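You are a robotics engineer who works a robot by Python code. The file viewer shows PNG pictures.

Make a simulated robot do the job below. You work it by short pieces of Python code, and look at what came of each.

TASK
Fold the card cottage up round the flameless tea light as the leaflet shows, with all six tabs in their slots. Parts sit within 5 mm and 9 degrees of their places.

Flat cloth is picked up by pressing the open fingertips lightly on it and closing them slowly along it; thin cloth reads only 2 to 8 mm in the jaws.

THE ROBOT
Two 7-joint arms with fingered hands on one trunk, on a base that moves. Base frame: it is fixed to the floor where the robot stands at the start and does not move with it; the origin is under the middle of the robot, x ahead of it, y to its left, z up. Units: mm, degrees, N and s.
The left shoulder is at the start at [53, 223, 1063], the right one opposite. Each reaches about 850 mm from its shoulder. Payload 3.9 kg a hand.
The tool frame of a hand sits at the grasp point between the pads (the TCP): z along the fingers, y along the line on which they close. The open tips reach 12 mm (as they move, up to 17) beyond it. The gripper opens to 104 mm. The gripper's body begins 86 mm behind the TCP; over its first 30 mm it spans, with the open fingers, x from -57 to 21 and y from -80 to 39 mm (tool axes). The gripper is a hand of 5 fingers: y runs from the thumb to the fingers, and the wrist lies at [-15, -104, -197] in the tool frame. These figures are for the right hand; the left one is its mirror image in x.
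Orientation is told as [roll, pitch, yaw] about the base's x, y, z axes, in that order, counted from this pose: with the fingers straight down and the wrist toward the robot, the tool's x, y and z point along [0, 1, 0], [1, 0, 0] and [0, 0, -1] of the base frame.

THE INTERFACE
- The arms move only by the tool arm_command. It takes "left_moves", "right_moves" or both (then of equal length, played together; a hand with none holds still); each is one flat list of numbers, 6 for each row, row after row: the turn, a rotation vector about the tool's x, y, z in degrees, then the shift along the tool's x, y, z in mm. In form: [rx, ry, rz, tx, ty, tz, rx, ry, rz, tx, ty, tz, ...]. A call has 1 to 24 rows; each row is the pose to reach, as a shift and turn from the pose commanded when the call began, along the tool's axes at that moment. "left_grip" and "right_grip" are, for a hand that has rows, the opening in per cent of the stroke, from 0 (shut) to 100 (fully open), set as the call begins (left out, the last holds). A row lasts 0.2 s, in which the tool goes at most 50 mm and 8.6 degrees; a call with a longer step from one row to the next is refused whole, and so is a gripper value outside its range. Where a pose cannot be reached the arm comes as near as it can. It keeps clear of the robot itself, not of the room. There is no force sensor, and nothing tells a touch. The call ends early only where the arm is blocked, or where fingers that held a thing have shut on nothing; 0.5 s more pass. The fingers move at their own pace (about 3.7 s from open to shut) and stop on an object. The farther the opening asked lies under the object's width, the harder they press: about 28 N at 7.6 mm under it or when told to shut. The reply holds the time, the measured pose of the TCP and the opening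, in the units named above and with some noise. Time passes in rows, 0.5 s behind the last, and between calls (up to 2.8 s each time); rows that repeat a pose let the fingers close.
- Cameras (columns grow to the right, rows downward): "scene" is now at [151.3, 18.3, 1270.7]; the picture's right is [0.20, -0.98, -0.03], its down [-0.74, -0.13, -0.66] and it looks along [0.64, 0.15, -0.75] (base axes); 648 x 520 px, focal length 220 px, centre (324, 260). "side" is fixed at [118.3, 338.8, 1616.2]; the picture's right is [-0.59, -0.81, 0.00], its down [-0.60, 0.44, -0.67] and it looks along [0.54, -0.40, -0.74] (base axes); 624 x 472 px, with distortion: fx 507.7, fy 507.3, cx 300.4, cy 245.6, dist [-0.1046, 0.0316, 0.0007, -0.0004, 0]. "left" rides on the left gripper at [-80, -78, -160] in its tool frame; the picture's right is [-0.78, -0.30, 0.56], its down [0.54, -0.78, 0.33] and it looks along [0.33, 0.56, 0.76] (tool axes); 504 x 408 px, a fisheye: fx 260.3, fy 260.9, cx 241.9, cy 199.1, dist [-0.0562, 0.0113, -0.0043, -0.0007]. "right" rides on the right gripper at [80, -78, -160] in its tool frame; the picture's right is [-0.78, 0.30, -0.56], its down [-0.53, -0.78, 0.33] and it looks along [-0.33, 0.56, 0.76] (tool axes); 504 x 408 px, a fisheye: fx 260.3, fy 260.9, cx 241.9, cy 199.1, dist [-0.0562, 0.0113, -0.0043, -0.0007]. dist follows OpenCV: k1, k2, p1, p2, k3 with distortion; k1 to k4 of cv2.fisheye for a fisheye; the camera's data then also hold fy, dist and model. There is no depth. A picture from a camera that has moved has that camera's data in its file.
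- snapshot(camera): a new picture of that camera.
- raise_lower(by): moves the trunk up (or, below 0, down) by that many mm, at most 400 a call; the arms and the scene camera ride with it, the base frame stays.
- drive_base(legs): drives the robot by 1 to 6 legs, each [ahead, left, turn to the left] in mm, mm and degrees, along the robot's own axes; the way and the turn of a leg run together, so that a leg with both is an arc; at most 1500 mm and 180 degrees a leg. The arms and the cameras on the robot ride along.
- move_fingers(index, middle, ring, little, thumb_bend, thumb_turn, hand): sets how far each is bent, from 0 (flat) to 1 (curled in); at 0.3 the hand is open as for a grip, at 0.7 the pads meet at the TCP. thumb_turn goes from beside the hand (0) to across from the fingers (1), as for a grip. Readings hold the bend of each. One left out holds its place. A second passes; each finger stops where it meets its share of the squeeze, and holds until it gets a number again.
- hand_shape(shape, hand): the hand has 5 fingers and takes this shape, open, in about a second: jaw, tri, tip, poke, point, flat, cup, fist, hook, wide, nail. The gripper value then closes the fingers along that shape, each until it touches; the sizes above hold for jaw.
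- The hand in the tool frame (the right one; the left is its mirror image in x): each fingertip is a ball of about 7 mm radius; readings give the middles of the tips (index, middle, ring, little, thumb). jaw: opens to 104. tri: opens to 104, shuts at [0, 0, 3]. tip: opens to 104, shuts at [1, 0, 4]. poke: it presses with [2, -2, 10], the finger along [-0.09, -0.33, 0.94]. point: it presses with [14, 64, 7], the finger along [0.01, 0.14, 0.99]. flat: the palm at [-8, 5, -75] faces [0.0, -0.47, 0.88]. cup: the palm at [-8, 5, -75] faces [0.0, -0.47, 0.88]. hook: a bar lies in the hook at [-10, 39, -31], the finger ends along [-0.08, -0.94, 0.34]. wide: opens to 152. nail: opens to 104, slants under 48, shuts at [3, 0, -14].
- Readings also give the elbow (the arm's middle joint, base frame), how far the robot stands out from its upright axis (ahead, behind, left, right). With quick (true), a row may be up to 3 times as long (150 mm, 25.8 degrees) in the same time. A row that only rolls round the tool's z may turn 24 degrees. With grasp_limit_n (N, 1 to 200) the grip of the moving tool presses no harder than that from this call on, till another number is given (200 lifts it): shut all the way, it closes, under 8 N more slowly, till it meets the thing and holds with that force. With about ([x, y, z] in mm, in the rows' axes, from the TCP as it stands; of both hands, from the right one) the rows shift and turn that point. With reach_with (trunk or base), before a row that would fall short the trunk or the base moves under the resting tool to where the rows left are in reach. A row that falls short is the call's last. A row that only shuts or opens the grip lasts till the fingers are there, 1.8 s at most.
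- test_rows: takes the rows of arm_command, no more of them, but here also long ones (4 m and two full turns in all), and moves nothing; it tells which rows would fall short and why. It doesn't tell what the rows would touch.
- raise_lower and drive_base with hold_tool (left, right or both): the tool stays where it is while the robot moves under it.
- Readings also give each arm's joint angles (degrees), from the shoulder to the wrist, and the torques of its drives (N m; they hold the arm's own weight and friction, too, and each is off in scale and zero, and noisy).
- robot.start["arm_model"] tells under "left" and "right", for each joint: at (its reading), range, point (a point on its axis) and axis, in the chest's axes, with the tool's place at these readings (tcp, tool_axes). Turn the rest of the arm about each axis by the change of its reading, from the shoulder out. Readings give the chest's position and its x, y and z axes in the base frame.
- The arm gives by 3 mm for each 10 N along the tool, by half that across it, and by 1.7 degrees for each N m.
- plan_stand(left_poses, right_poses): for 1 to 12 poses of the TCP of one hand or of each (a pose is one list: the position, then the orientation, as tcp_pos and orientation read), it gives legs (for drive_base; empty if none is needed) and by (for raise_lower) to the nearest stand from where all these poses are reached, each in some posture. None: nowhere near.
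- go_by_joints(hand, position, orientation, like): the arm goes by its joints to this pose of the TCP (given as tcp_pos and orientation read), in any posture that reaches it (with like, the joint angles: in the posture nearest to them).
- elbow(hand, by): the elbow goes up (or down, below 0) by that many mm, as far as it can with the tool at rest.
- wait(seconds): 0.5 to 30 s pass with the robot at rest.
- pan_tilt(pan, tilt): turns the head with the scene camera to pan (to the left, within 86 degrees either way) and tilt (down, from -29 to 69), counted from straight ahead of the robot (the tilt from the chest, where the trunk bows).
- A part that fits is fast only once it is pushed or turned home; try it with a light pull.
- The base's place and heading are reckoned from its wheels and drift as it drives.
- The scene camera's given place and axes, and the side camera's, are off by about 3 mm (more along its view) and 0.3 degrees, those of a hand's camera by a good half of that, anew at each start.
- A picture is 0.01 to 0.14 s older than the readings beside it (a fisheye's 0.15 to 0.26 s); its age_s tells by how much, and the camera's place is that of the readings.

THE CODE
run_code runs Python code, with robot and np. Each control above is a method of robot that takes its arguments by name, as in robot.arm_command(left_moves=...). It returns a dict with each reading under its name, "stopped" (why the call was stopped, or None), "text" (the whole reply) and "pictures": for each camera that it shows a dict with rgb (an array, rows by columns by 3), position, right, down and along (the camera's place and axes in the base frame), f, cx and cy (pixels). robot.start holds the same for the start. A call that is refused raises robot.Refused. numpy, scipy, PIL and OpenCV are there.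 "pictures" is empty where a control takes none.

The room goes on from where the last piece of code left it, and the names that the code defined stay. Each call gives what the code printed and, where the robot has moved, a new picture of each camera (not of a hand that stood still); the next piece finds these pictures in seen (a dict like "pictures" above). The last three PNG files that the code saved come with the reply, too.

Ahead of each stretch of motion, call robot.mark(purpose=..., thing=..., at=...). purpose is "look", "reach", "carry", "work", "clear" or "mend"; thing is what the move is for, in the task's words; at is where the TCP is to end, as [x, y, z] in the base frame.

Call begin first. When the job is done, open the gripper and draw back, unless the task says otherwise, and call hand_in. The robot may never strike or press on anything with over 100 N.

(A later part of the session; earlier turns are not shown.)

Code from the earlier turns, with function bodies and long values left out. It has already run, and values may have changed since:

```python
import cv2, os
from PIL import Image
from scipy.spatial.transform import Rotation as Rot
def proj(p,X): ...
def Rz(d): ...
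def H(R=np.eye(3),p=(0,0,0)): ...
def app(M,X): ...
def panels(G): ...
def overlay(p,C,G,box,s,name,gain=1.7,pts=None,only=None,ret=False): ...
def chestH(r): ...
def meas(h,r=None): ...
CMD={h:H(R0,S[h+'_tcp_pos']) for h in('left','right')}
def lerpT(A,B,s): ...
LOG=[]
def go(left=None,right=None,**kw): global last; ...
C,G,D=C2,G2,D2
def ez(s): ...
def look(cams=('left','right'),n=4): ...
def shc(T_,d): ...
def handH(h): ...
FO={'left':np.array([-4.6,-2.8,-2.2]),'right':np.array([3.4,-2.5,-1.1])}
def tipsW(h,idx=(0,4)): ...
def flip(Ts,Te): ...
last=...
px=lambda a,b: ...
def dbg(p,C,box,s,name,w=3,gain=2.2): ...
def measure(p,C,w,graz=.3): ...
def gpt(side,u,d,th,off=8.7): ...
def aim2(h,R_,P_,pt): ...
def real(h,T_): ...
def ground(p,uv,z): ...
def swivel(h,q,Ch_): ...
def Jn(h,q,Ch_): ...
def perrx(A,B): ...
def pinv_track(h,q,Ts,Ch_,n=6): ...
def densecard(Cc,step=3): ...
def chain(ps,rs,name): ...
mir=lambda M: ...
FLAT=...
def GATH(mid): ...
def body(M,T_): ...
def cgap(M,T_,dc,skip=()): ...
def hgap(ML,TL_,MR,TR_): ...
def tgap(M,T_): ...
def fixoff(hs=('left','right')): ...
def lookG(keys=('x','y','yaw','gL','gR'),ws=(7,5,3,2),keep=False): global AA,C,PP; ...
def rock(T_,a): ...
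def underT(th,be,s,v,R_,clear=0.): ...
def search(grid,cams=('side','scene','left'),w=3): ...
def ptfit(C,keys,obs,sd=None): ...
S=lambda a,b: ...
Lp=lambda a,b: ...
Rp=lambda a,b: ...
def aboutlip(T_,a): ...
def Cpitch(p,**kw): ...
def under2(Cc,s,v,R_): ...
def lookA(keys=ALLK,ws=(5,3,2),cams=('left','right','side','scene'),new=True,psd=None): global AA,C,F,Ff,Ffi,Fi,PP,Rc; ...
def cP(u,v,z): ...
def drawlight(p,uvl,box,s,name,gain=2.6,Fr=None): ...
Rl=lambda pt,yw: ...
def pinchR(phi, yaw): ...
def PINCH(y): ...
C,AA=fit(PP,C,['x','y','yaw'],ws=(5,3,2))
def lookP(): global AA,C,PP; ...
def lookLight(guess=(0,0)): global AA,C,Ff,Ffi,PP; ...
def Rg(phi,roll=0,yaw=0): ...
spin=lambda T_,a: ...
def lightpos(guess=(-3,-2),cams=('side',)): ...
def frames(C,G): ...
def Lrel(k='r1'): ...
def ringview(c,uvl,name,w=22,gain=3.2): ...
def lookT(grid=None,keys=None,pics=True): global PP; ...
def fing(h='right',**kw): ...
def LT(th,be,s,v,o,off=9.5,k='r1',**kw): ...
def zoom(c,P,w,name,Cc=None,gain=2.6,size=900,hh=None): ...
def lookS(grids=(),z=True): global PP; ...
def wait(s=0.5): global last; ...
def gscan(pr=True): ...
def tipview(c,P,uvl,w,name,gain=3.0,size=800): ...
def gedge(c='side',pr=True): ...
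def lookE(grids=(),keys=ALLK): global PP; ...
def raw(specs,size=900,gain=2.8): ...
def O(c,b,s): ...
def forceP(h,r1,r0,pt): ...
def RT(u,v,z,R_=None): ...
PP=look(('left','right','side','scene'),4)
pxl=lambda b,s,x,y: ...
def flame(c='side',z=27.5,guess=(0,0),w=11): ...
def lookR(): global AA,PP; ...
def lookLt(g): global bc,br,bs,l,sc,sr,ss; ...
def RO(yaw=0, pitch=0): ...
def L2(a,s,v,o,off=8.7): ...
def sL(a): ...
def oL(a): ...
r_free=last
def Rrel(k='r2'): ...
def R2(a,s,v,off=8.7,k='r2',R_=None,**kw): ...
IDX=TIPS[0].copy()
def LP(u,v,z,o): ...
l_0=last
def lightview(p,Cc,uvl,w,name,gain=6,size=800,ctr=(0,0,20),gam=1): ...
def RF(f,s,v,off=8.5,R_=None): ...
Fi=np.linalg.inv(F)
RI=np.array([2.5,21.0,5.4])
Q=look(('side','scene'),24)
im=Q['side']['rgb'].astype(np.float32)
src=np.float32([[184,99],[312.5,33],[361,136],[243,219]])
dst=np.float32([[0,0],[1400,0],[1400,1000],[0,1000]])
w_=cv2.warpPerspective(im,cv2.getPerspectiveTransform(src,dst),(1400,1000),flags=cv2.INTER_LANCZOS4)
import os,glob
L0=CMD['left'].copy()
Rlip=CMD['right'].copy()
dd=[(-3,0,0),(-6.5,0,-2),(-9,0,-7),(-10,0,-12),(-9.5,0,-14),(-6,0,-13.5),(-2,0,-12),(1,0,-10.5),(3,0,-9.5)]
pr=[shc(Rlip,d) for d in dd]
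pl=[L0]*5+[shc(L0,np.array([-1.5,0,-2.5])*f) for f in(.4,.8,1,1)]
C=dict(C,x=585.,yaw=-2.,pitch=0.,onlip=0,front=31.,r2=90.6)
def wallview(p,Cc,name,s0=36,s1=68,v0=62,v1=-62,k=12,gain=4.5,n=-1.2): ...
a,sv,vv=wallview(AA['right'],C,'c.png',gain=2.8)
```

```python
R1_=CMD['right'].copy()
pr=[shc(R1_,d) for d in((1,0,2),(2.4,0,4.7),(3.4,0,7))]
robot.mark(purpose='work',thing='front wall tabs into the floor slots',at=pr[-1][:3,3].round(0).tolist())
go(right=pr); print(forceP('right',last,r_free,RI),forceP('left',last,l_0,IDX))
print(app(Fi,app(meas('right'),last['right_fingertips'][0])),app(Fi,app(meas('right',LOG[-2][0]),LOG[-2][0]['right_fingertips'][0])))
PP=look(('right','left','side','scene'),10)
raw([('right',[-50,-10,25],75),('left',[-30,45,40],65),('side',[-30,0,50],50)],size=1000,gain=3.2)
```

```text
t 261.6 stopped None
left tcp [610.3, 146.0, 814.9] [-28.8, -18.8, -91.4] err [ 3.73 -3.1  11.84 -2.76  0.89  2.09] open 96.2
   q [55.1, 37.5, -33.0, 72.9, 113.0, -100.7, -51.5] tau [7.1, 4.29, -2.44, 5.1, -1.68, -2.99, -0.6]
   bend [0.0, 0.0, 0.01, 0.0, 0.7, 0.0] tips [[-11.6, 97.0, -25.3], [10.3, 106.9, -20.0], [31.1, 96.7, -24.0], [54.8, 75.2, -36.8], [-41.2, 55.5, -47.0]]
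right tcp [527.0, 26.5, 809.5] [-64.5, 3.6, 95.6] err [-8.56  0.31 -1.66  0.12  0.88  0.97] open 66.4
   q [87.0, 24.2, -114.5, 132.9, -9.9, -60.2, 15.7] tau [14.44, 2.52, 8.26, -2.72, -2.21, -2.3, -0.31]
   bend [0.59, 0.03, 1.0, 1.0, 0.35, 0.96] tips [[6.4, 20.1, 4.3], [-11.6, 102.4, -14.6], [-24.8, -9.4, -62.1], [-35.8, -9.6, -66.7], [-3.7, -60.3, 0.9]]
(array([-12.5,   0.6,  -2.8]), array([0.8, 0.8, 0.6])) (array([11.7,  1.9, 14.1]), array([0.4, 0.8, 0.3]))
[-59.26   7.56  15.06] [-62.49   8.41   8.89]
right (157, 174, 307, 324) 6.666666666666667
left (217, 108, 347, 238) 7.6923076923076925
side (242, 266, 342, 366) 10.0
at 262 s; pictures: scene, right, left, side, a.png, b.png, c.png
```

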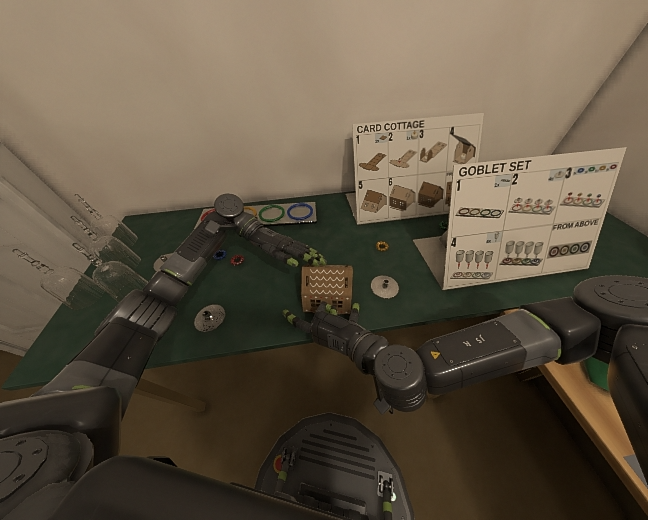

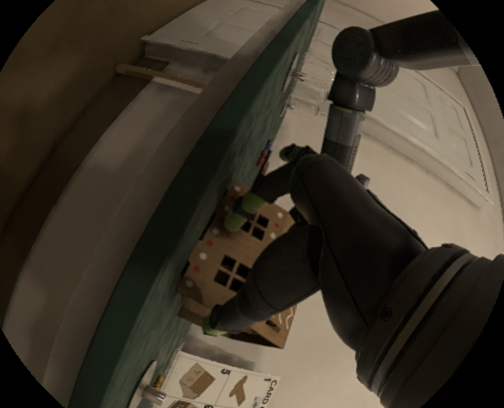

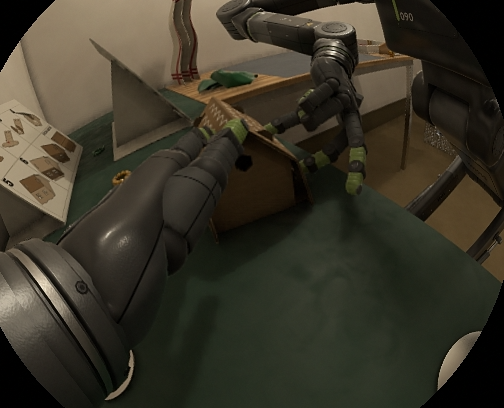

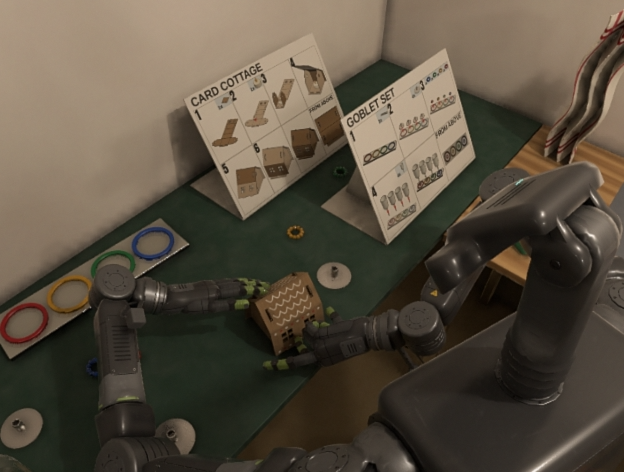

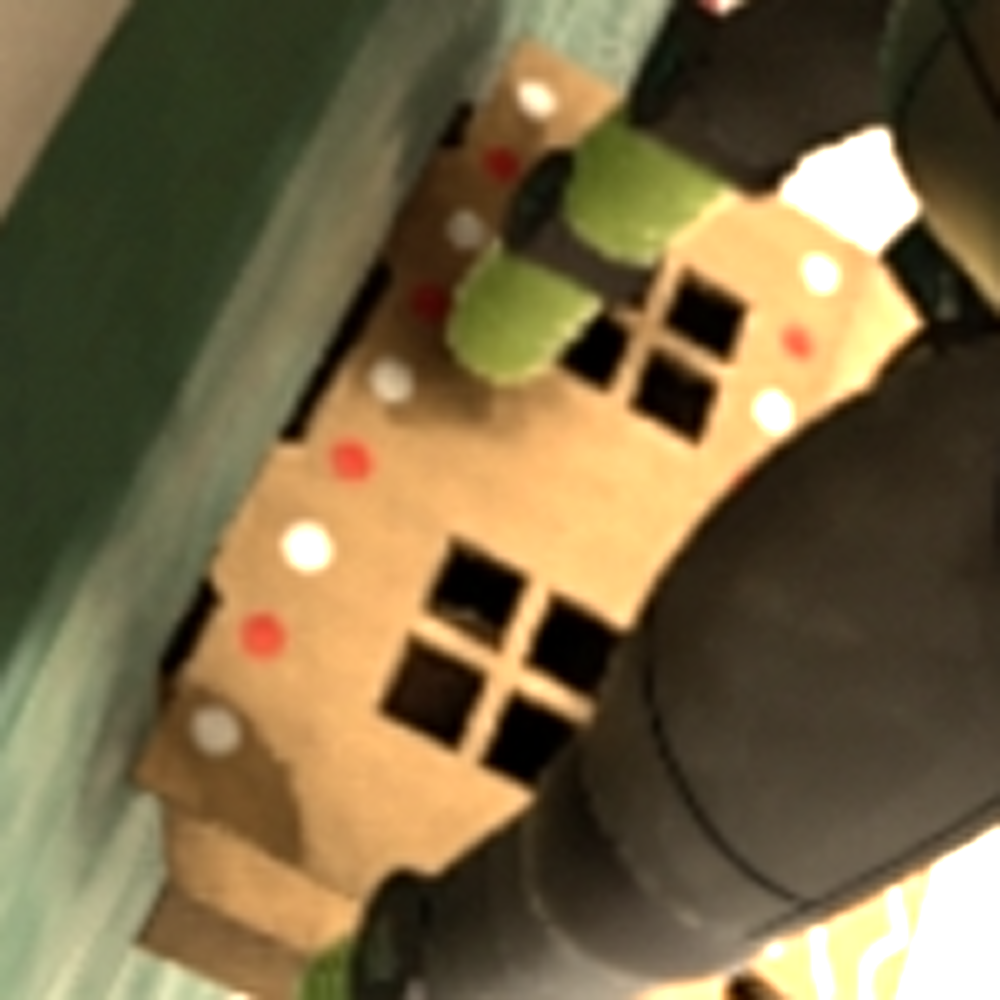

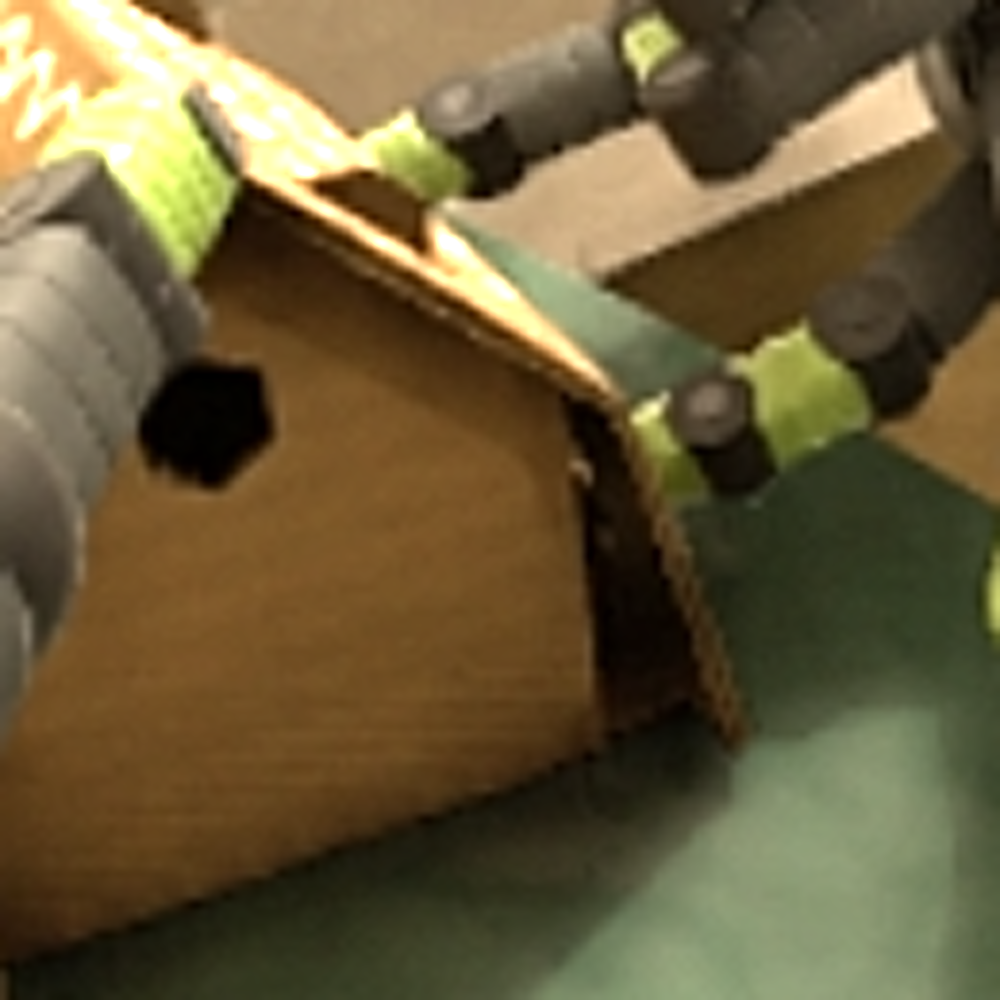

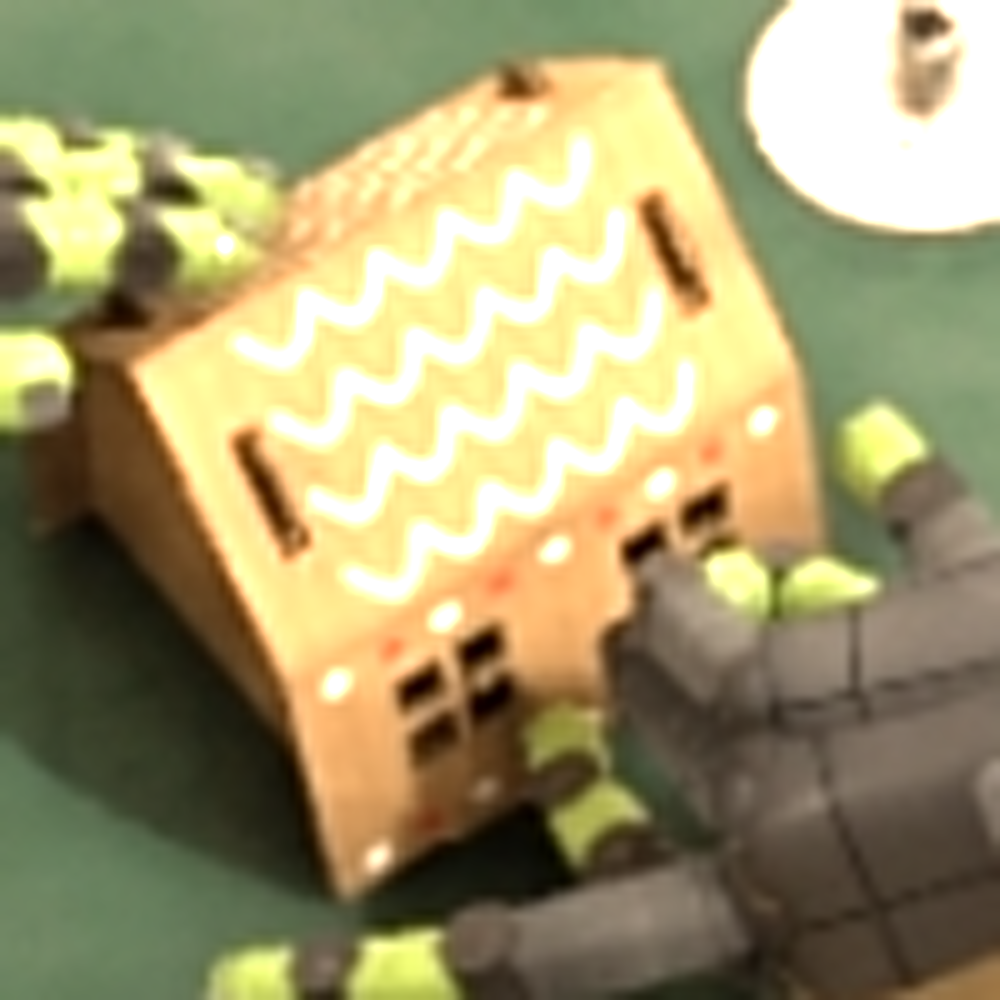

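```python
print(panels(G)['gL']); print(panels(G)['floor'])
C=dict(C,x=587.,yaw=-0.5)
lookA(('r2','front','x','y','yaw'),new=False,ws=(5,3,2),psd={'r2':1,'front':3}); Lrel('r1'); Rrel('front')
def band():
    a,sv,vv=wallview(AA['right'],C,'c.png',gain=2.8); g=a[...,1]
    for lo,hi in((37,42),(2,10),(-10,-2),(-42,-36)):
        m=(vv>lo)&(vv<hi); pr_=g[:,m].mean(1); k=(sv>56)&(sv<65); s_=sv[k]; p_=pr_[k]; i=p_.argmin(); up=p_[max(0,i-36):i-28].mean(); dn=p_[i+28:i+36].mean()
        e0=np.interp(up/2,p_[:i+1][::-1][:30],s_[:i+1][::-1][:30]); e1=np.interp(dn/2,p_[i:i+30],s_[i:i+30]); print((lo,hi),round(e0,2),round(e1,2),round(e1-e0,2))
band()
```

```text
([(0, np.float64(-42.58657632757678)), (np.float64(59.00074091887666), np.float64(-42.58657632757678)), (np.float64(73.72838146894392), np.float64(-27.858935777509508)), (np.float64(78.11244351230052), np.float64(-29.838834764831844)), (np.float64(83.41574437119964), np.float64(-29.48528137423857)), (np.float64(89.072598620692), np.float64(-23.828427124746188)), (np.float64(89.42615201128528), np.float64(-18.525126265847085)), (np.float64(87.44625302396295), np.float64(-14.14106422249049)), (np.float64(101.58731724645344), 0), (np.float64(87.44625302396295), np.float64(14.14106422249049)), (np.float64(89.42615201128528), np.float64(18.525126265847085)), (np.float64(89.072598620692), np.float64(23.828427124746188)), (np.float64(83.41574437119964), np.float64(29.48528137423857)), (np.float64(78.11244351230052), np.float64(29.838834764831844)), (np.float64(73.72838146894392), np.float64(27.858935777509508)), (np.float64(59.00074091887666), np.float64(42.58657632757678)), (0, np.float64(42.58657632757678))], [1, 1, 1, 1, 1, 1, 1, 1, 1, 1, 1, 1, 1, 1, 1, 1, 0], [[(np.float64(73.89999999999999), np.float64(0.0)), (np.float64(69.6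), np.float64(7.447818472546172)), (np.float64(61.0), np.float64(7.447818472546173)), (np.float64(56.699999999999996), np.float64(1.0531962472667237e-15)), (np.float64(60.99999999999999), np.float64(-7.44781847254617)), (np.float64(69.6), np.float64(-7.447818472546172))]])
([(np.float64(-56.552604866521975), -44.2), (44.0, -44.2), (44.0, 44.2), (np.float64(-56.552604866521975), 44.2)], [0, 0, 0, 1], [[(-46.4, 10.3), (-41.6, 10.3), (-41.6, 37), (-46.4, 37)], [(-46.4, -37), (-41.6, -37), (-41.6, -10.3), (-46.4, -10.3)]])
{'r2': (90.9, 0.5), 'front': (31.1, 0.8), 'x': (587.8, 0.4), 'y': (37.7, 0.3), 'yaw': (0.3, 0.1)} {'right': 66, 'left': 34, 'side': 100, 'scene': 86} rms 0.28
left [ 3.2 -6.8 13.6 -3.1  0.8  2.1] idx/mid/thumb in floor [[19.1, 26.1, 92.1], [35.4, 11.3, 81.0], [5.1, 76.6, 109.9]]
right [-9.2  4.9  4.1 -0.   0.8  0.8] idx/mid/thumb in floor [[-64.2, 10.5, 18.3], [-81.0, 93.0, 37.2], [-55.9, -68.6, 34.2]]
L tips in r1 [[40.3, 26.1, -5.0], [21.0, 11.3, -8.7], [-0.1, 18.2, -16.5], [62.8, 76.6, -7.6]]
R idx in front cam [ 45.   10.5 -10.7] cmd [40.4  9.7  2.9]
(37, 42) 59.5 61.28 1.78
(2, 10) 58.48 61.34 2.86
(-10, -2) 58.97 61.25 2.28
(-42, -36) 58.5 61.16 2.66
at 262 s; pictures: a.png, b.png, c.png
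```

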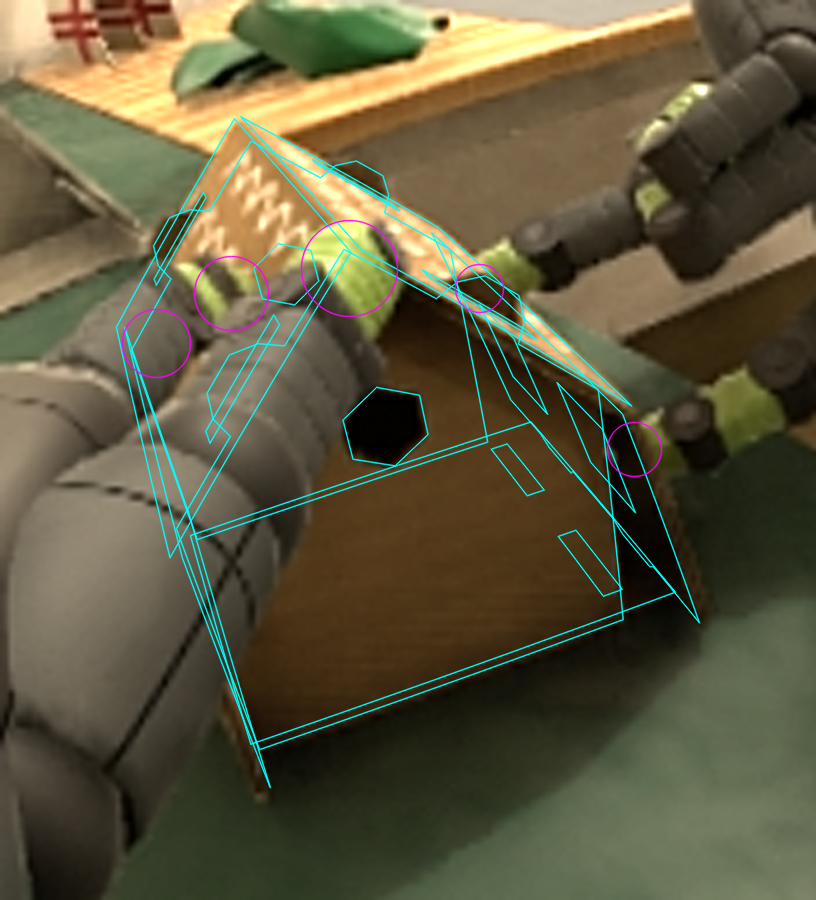

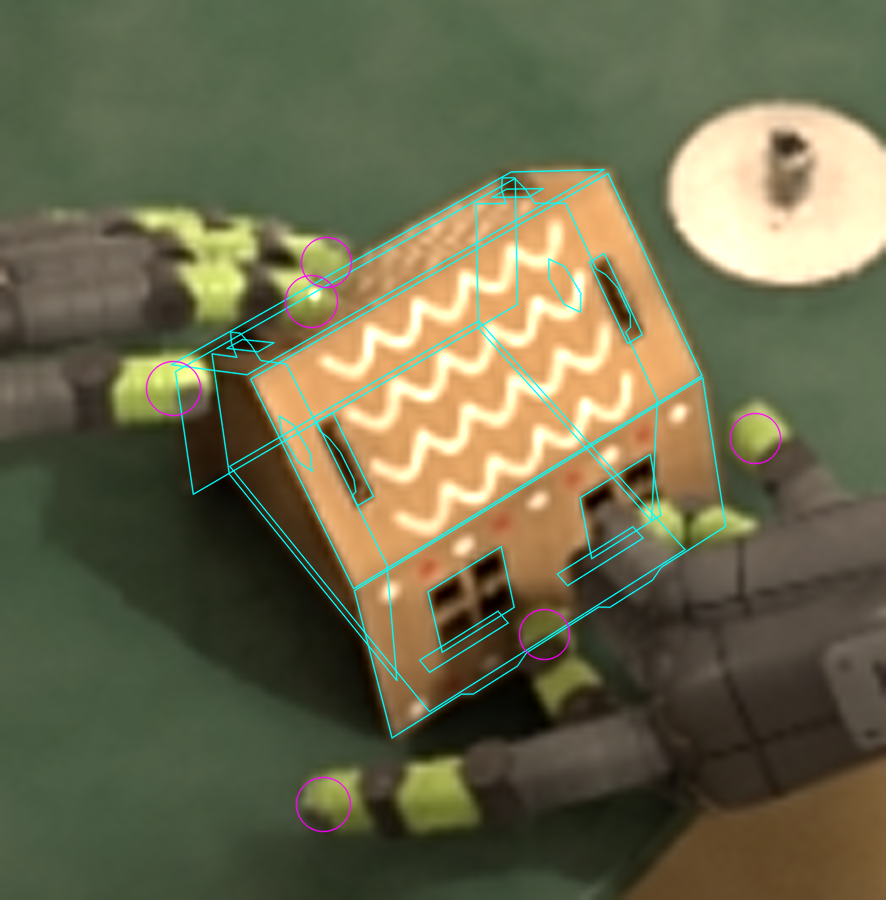

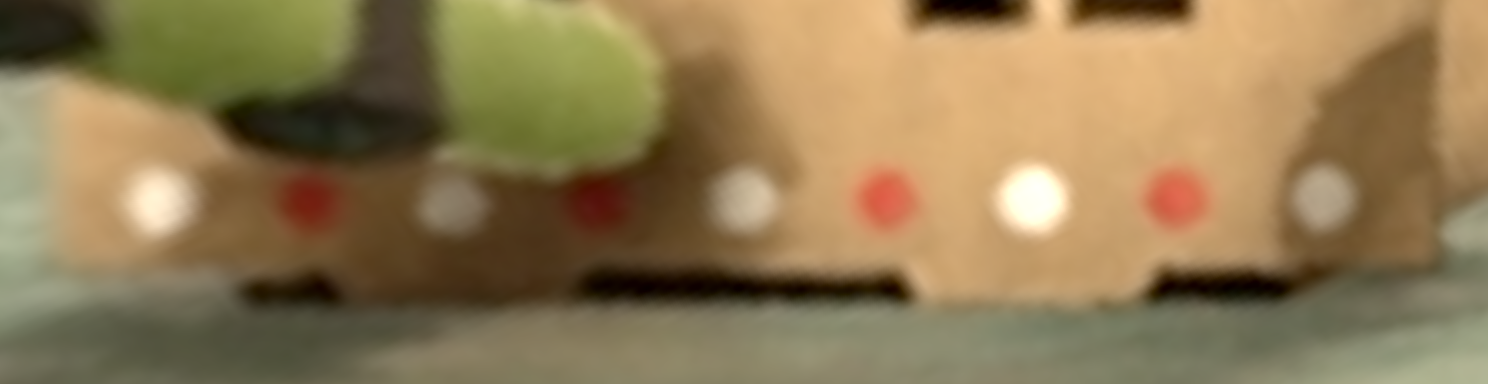

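```python
L0=CMD['left'].copy(); R1_=CMD['right'].copy(); fr=ez(np.arange(1,5)/4)
pr=[shc(R1_,np.array([-8.3,0,-1.5])*f) for f in fr]; pl=[shc(L0,np.array([7,0,8.5])*f) for f in fr]
robot.mark(purpose='mend',thing='front wall tabs caught on the floor lip',at=pr[-1][:3,3].round(0).tolist())
go(left=pl,right=pr); print(forceP('right',last,r_free,RI),forceP('left',last,l_0,IDX))
PP=look(('right','left','side','scene'),12)
lookA(('r2','front','x','y','yaw'),new=False,ws=(5,3,2),psd={'r2':1,'front':3}); Lrel('r1'); Rrel('front'); band()
```

```text
t 263.1 stopped None
left tcp [615.5, 145.4, 821.1] [-28.5, -18.2, -92.2] err [ 1.93 -3.74  9.54 -2.17  0.59  1.38] open 96.2
   q [56.9, 36.8, -33.5, 71.6, 112.5, -102.0, -51.4] tau [10.9, 4.03, -0.19, 3.95, -1.09, -1.82, -0.47]
   bend [0.03, 0.0, 0.01, 0.0, 0.7, 0.0] tips [[-13.7, 93.6, -20.8], [10.2, 105.5, -19.1], [31.1, 96.7, -24.0], [54.8, 75.2, -36.8], [-41.2, 55.5, -47.0]]
right tcp [525.9, 25.4, 809.9] [-65.1, 3.8, 94.7] err [-1.36 -0.75  0.24 -0.02  0.27  0.11] open 67.0
   q [86.1, 23.9, -114.5, 133.4, -11.0, -62.2, 15.5] tau [10.65, -0.32, 5.96, 0.37, -1.33, -0.67, 0.06]
   bend [0.58, 0.03, 1.0, 1.0, 0.35, 0.96] tips [[6.5, 20.8, 5.4], [-11.6, 102.4, -14.6], [-24.8, -9.4, -62.1], [-35.8, -9.6, -66.7], [-3.7, -60.3, 0.9]]
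(array([-5.2, -1.7,  0.3]), array([0.8, 0.8, 0.6])) (array([ 6.9,  0.5, 10.3]), array([0.4, 0.8, 0.3]))
{'r2': (91.2, 0.5), 'front': (30.7, 0.8), 'x': (587.6, 0.4), 'y': (39.3, 0.2), 'yaw': (2.8, 0.1)} {'right': 61, 'left': 45, 'side': 108, 'scene': 87} rms 0.27
left [ 2.1 -5.9 10.7 -2.2  0.7  1.3] idx/mid/thumb in floor [[21.3, 26.0, 92.6], [40.0, 9.0, 84.1], [13.9, 74.4, 115.0]]
right [-1.8  3.8  5.3 -0.1  0.1  0. ] idx/mid/thumb in floor [[-63.3, 11.3, 17.4], [-76.5, 94.0, 36.7], [-60.7, -68.8, 34.0]]
L tips in r1 [[39.2, 26.0, -6.9], [19.9, 9.0, -14.1], [-0.8, 13.7, -23.4], [60.3, 74.4, -17.4]]
R idx in front cam [45.5 11.3 -9.9] cmd [43.4 10.6 -4.6]
(37, 42) 59.64 61.47 1.83
(2, 10) 58.56 61.4 2.85
(-10, -2) 58.92 61.35 2.43
(-42, -36) 58.66 61.28 2.62
at 263 s; pictures: scene, left, side, a.png, b.png, c.png
```

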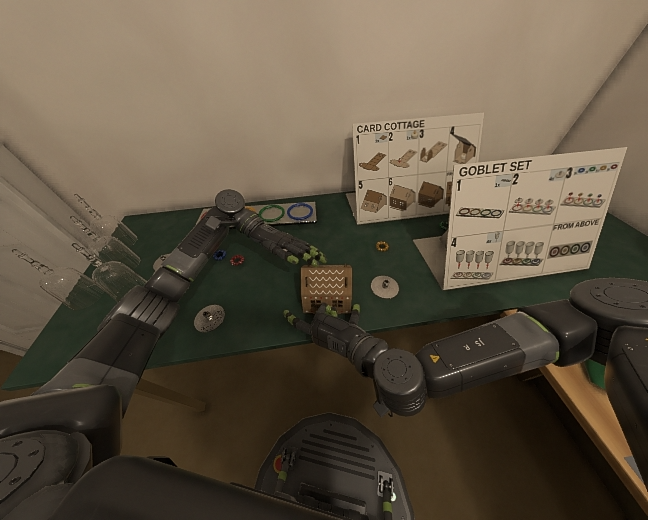

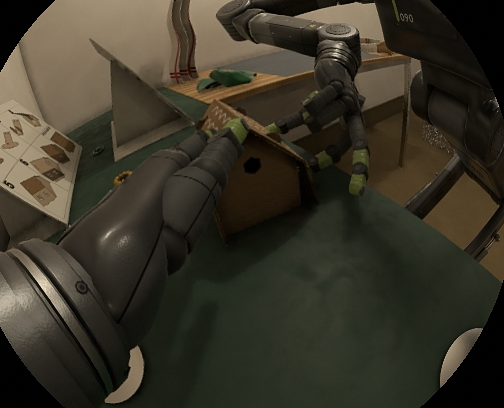

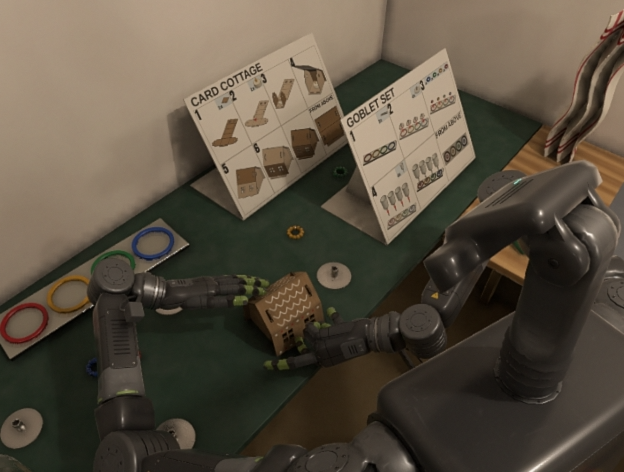

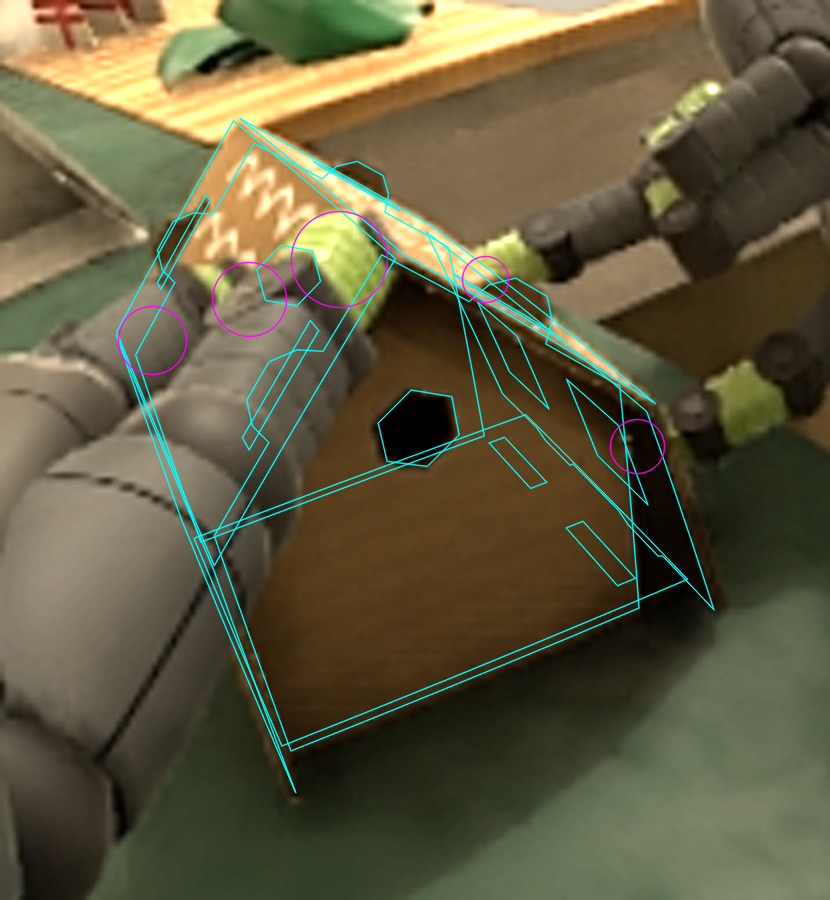

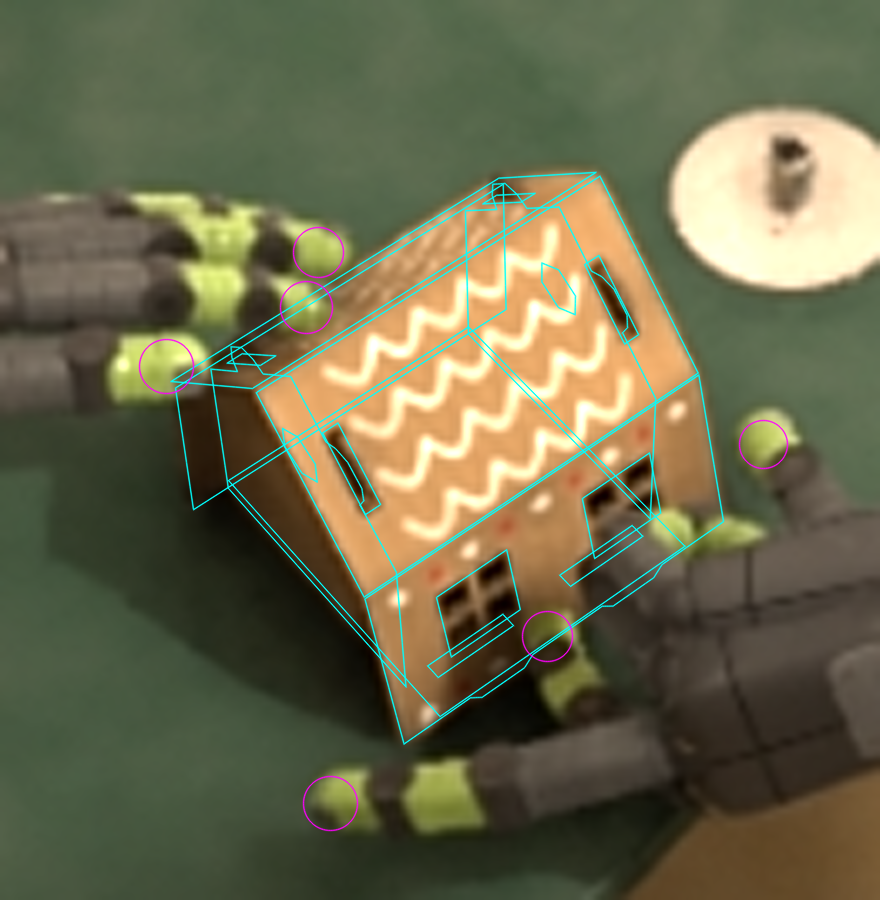

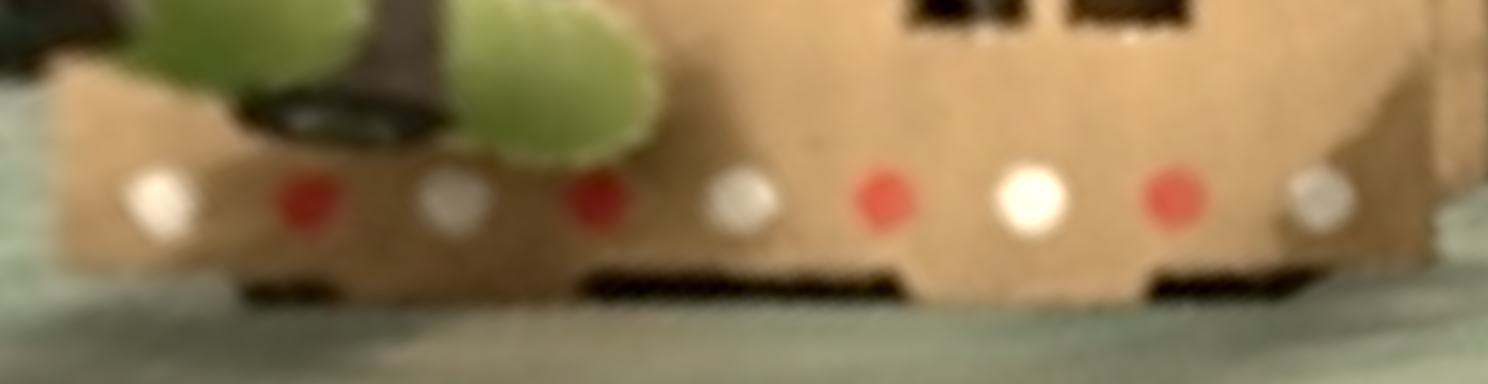

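```python
M1=np.linalg.inv(frames(C,G)['r1']); HL=handH('left')
pts_=np.array([last['left_fingertips'][0],(-9,62,-48),(-5,25,-75),last['left_fingertips'][1],(11,68,-47),(12,28,-74)])+FO['left']
print(app(M1,app(HL,pts_)).round(1))
def rotabout(T_,P_,Rw_): return H(Rw_@T_[:3,:3],P_+Rw_@(T_[:3,3]-P_))
F1=frames(C,G)['r1']; tipL=tipsW('left',(0,))[0]
for a_s,a_v in((5,0),(-5,0),(0,6),(0,-6),(-5,8),(-5,-8)):
    Rw_=Rot.from_rotvec(np.radians(a_s*F1[:3,0]+a_v*F1[:3,1])).as_matrix()
    q=pinv_track('left',last['left_joint angles'],[rotabout(CMD['left'],tipL,Rw_)],chestH(last))[-1]
    print(a_s,a_v,app(M1,app(rotabout(HL,tipL,Rw_),pts_))[:,2].round(1),q.round(0),tgap(FLAT,rotabout(HL,tipL,Rw_)))
```

```text
[[ 39.2  26.   -6.9]
 [ 32.4  61.2 -28.8]
 [ 24.7 101.5 -49.5]
 [ 19.9   9.  -14.1]
 [ 15.3  50.7 -34.7]
 [  9.5  94.6 -54. ]]
5 0 [ -6.9 -25.7 -42.7 -15.6 -32.4 -47.8] [ 53.  38. -32.  74. 113. -99. -52.] (60, 'lit0', 81, 'palmL0')
-5 0 [ -6.9 -31.8 -55.9 -12.6 -36.7 -59.8] [  62.   35.  -38.   68.  109. -107.  -53.] (60, 'lit0', 82, 'palmL0')
0 6 [ -6.9 -28.  -47.7 -12.1 -32.  -50.6] [  58.   35.  -35.   68.  113. -105.  -50.] (52, 'lit0', 73, 'palmL0')
0 -6 [ -6.9 -29.4 -50.7 -16.1 -37.  -56.8] [  57.   38.  -34.   74.  108. -100.  -55.] (67, 'lit0', 89, 'palmL0')
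-5 8 [ -6.9 -30.6 -53.4  -9.9 -33.1 -55.2] [  62.   33.  -38.   63.  112. -110.  -50.] (50, 'lit0', 71, 'palmL0')
-5 -8 [ -6.9 -32.5 -57.5 -15.2 -39.7 -63.4] [  61.   36.  -37.   73.  106. -104.  -56.] (70, 'lit0', 95, 'palmL0')
at 263 s; pictures: none, as the robot has not moved
```

```python
R1_=CMD['right'].copy(); pR=app(R1_,RI); L0=CMD['left'].copy()
Rt=shc(rotabout(R1_,pR,Rz(6)),(-3.2,9.5,-8.8))
robot.mark(purpose='work',thing='front wall tabs into the floor slots',at=Rt[:3,3].round(0).tolist())
fing(thumb_bend=0.08)
Rw_=Rot.from_rotvec(np.radians(9*F1[:3,1])).as_matrix()
Lt=shc(rotabout(L0,app(L0,IDX),Rw_),(2,0,1.5))
fr=ez(np.arange(1,5)/4)
go(left=[lerpT(L0,Lt,f) for f in fr],right=[shc(lerpT(R1_,Rt,f),(-2*np.sin(np.pi*f),0,0)) for f in fr]); print(forceP('right',last,r_free,RI),forceP('left',last,l_0,IDX))
PP=look(('right','left','side','scene'),8)
lookA(('r2','front','x','y','yaw'),new=False,ws=(5,3,2),psd={'r2':1,'front':3}); Lrel('r1'); Rrel('front')
```

```text
t 264.4 stopped None
right tcp [525.9, 25.7, 809.8] [-65.1, 3.8, 94.7] err [-1.36 -0.45  0.14 -0.02  0.27  0.11] open 81.9
   q [86.1, 23.9, -114.5, 133.3, -11.0, -62.2, 15.5] tau [10.85, 0.72, 5.89, 0.7, -1.34, -0.54, 0.06]
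   bend [0.58, 0.03, 1.0, 1.0, 0.07, 0.99] tips [[6.5, 20.8, 5.4], [-11.6, 102.4, -14.6], [-24.8, -9.4, -62.1], [-35.8, -9.6, -66.7], [-5.4, -75.4, -6.4]]
t 265.7 stopped None
left tcp [608.0, 147.8, 818.1] [-37.5, -18.3, -90.3] err [ 0.63 -1.03  5.88 -1.47  0.17  0.74] open 96.2
   q [57.6, 34.7, -34.6, 66.2, 115.1, -106.2, -48.0] tau [13.85, 3.44, 1.74, 4.18, -0.19, -0.54, -0.16]
   bend [0.01, 0.0, 0.01, 0.0, 0.7, 0.0] tips [[-11.4, 94.8, -23.6], [10.2, 105.5, -19.1], [31.1, 96.7, -24.0], [54.8, 75.2, -36.8], [-41.2, 55.5, -47.0]]
right tcp [525.2, 34.3, 801.9] [-65.2, 3.8, 100.6] err [-0.59 -1.07  1.04 -0.03  0.17  0.02] open 80.7
   q [86.8, 25.4, -115.7, 131.4, -12.7, -53.5, 14.9] tau [10.22, -0.39, 5.18, 1.19, -0.87, -0.05, 0.17]
   bend [0.6, 0.03, 1.0, 1.0, 0.07, 0.99] tips [[6.1, 18.7, 4.3], [-11.6, 102.4, -14.6], [-24.8, -9.4, -62.1], [-35.8, -9.6, -66.7], [-5.4, -75.4, -6.4]]
(array([-3.1, -3.3,  2.3]), array([0.8, 0.9, 0.6])) (array([3.8, 2.6, 5.6]), array([0.5, 0.8, 0.3]))
{'r2': (90.0, 0.5), 'front': (30.8, 0.9), 'x': (588.9, 0.5), 'y': (38.8, 0.3), 'yaw': (2.3, 0.1)} {'right': 66, 'left': 51, 'side': 93, 'scene': 78} rms 0.28
left [ 1.  -5.7  7.1 -1.5  0.2  0.8] idx/mid/thumb in floor [[23.2, 25.6, 91.4], [36.9, 9.6, 78.9], [16.0, 74.8, 113.8]]
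right [-1.   3.1  7.8 -0.1  0.  -0.1] idx/mid/thumb in floor [[-67.3, 17.4, 12.1], [-89.0, 100.3, 30.2], [-59.0, -75.2, 33.4]]
L tips in r1 [[37.0, 25.6, -7.3], [18.4, 9.6, -8.2], [-3.4, 14.2, -14.4], [58.0, 74.8, -18.0]]
R idx in front cam [ 52.5  17.4 -10.4] cmd [53.9 20.1 -4.9]
at 266 s; pictures: scene, right, left, side, a.png, b.png, c.png
```

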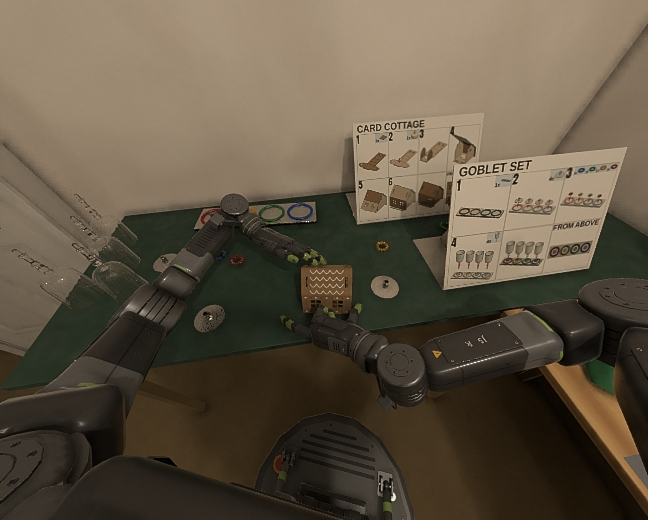

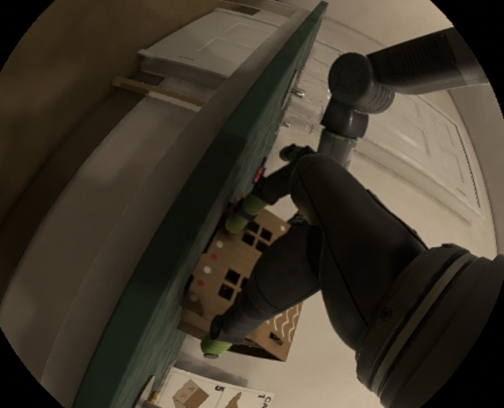

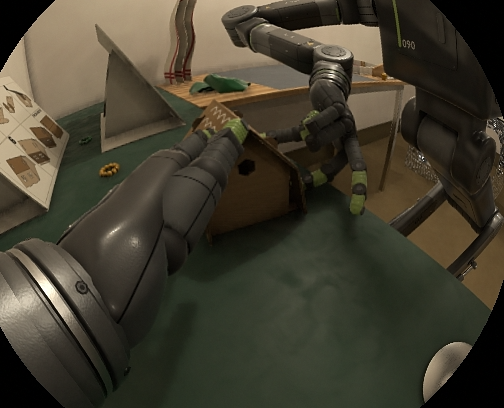

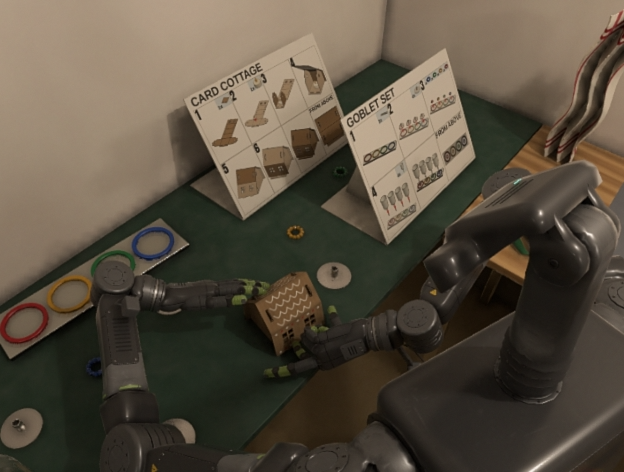

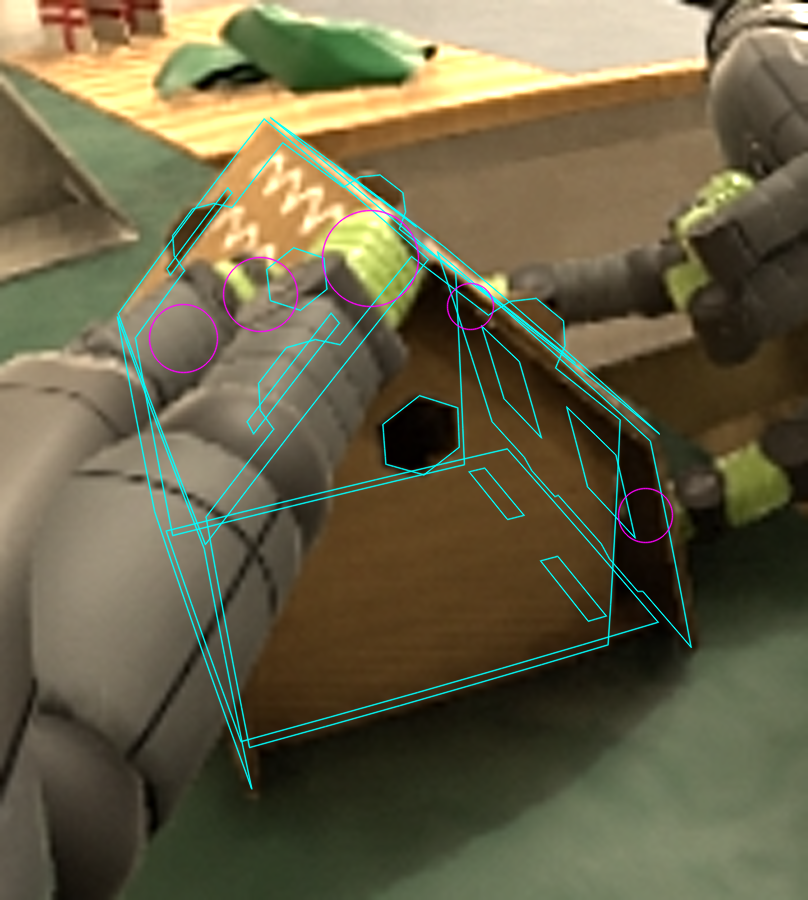

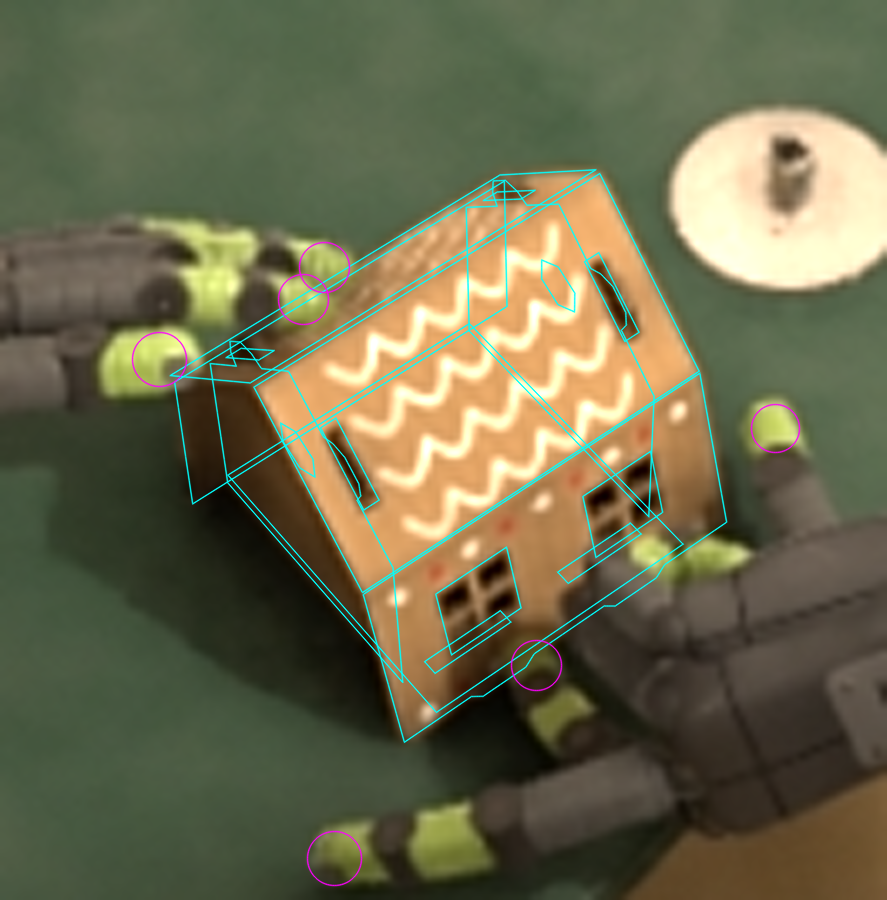

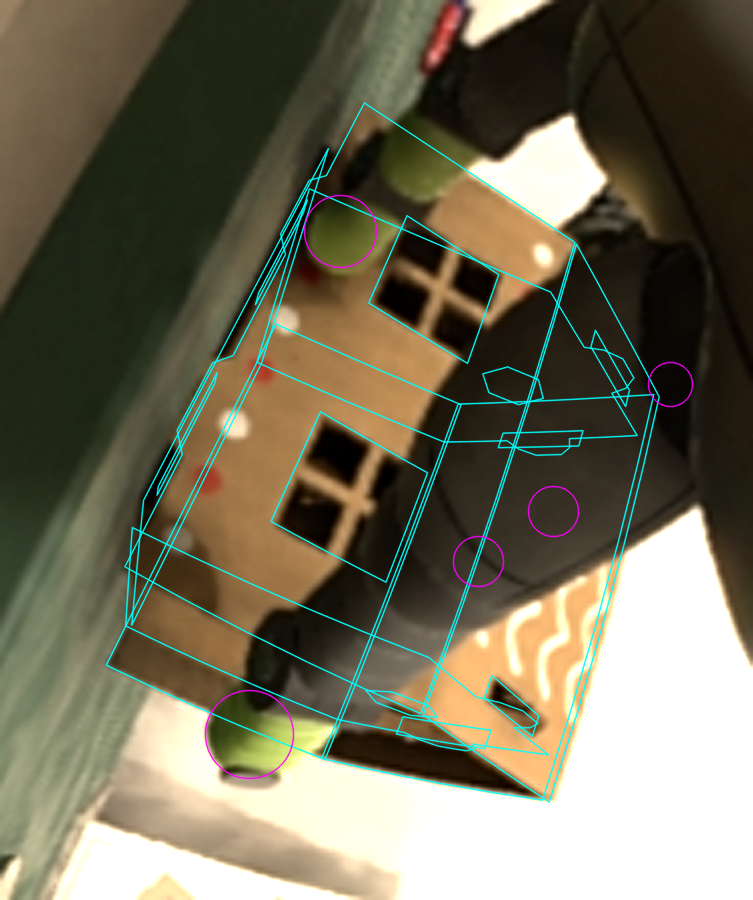

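```python
Rb=CMD['right'].copy(); Lb_=CMD['left'].copy()
pr=[shc(Rb,np.array([18.5,-1.5,2.5])*f) for f in(.12,.4,.7,.92,1)]; pl=[shc(Lb_,np.array([-5.5,0,-11.])*f) for f in(.25,.6,.88,1,1)]
robot.mark(purpose='work',thing='front wall tabs into the floor slots',at=pr[-1][:3,3].round(0).tolist())
go(left=pl,right=pr); print(forceP('right',last,r_free,RI),forceP('left',last,l_0,IDX))
print(app(Fi,app(meas('right'),last['right_fingertips'][0])),app(Fi,app(meas('right',LOG[-2][0]),LOG[-2][0]['right_fingertips'][0])))
PP=look(('right','left','side','scene'),6)
raw([('right',[-50,-10,25],75),('left',[-30,45,40],65),('side',[-30,0,50],50)],size=1000,gain=3.2)
```

```text
t 267.2 stopped None
left tcp [606.3, 144.0, 811.5] [-37.8, -19.4, -88.6] err [ 4.42 -4.61 10.28 -2.58  0.43  2.34] open 0.1
   q [56.1, 35.0, -33.9, 66.3, 115.5, -104.8, -48.5] tau [8.99, 3.68, -1.66, 4.81, -1.45, -3.36, -0.51]
   bend [0.0, 0.0, 0.0, 0.0, 0.7, 0.0] tips [[-9.5, 100.2, -29.7], [12.6, 108.4, -24.3], [32.3, 98.4, -24.4], [54.8, 75.2, -36.8], [-41.2, 55.5, -47.0]]
right tcp [534.6, 35.0, 804.1] [-64.5, 3.5, 101.7] err [-9.74  0.39  0.74  0.13  0.91  1.07] open 83.7
   q [88.2, 26.0, -115.0, 129.7, -10.9, -49.4, 15.0] tau [13.94, 3.82, 7.48, -3.41, -1.58, -2.35, -0.23]
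   bend [0.57, 0.03, 1.0, 1.0, 0.07, 0.99] tips [[6.7, 22.2, 4.9], [-11.6, 102.4, -14.6], [-24.8, -9.4, -62.1], [-35.8, -9.6, -66.7], [-5.4, -75.4, -6.4]]
(array([-12.6,   0.8,   0. ]), array([0.8, 1. , 0.7])) (array([13.2, -0.8, 12. ]), array([0.4, 0.8, 0.3]))
[-56.42  20.01   9.03] [-65.11  16.24   7.77]
right (159, 184, 309, 334) 6.666666666666667
left (214, 113, 344, 243) 7.6923076923076925
side (241, 264, 341, 364) 10.0
at 267 s; pictures: scene, right, left, side, a.png, b.png, c.png
```

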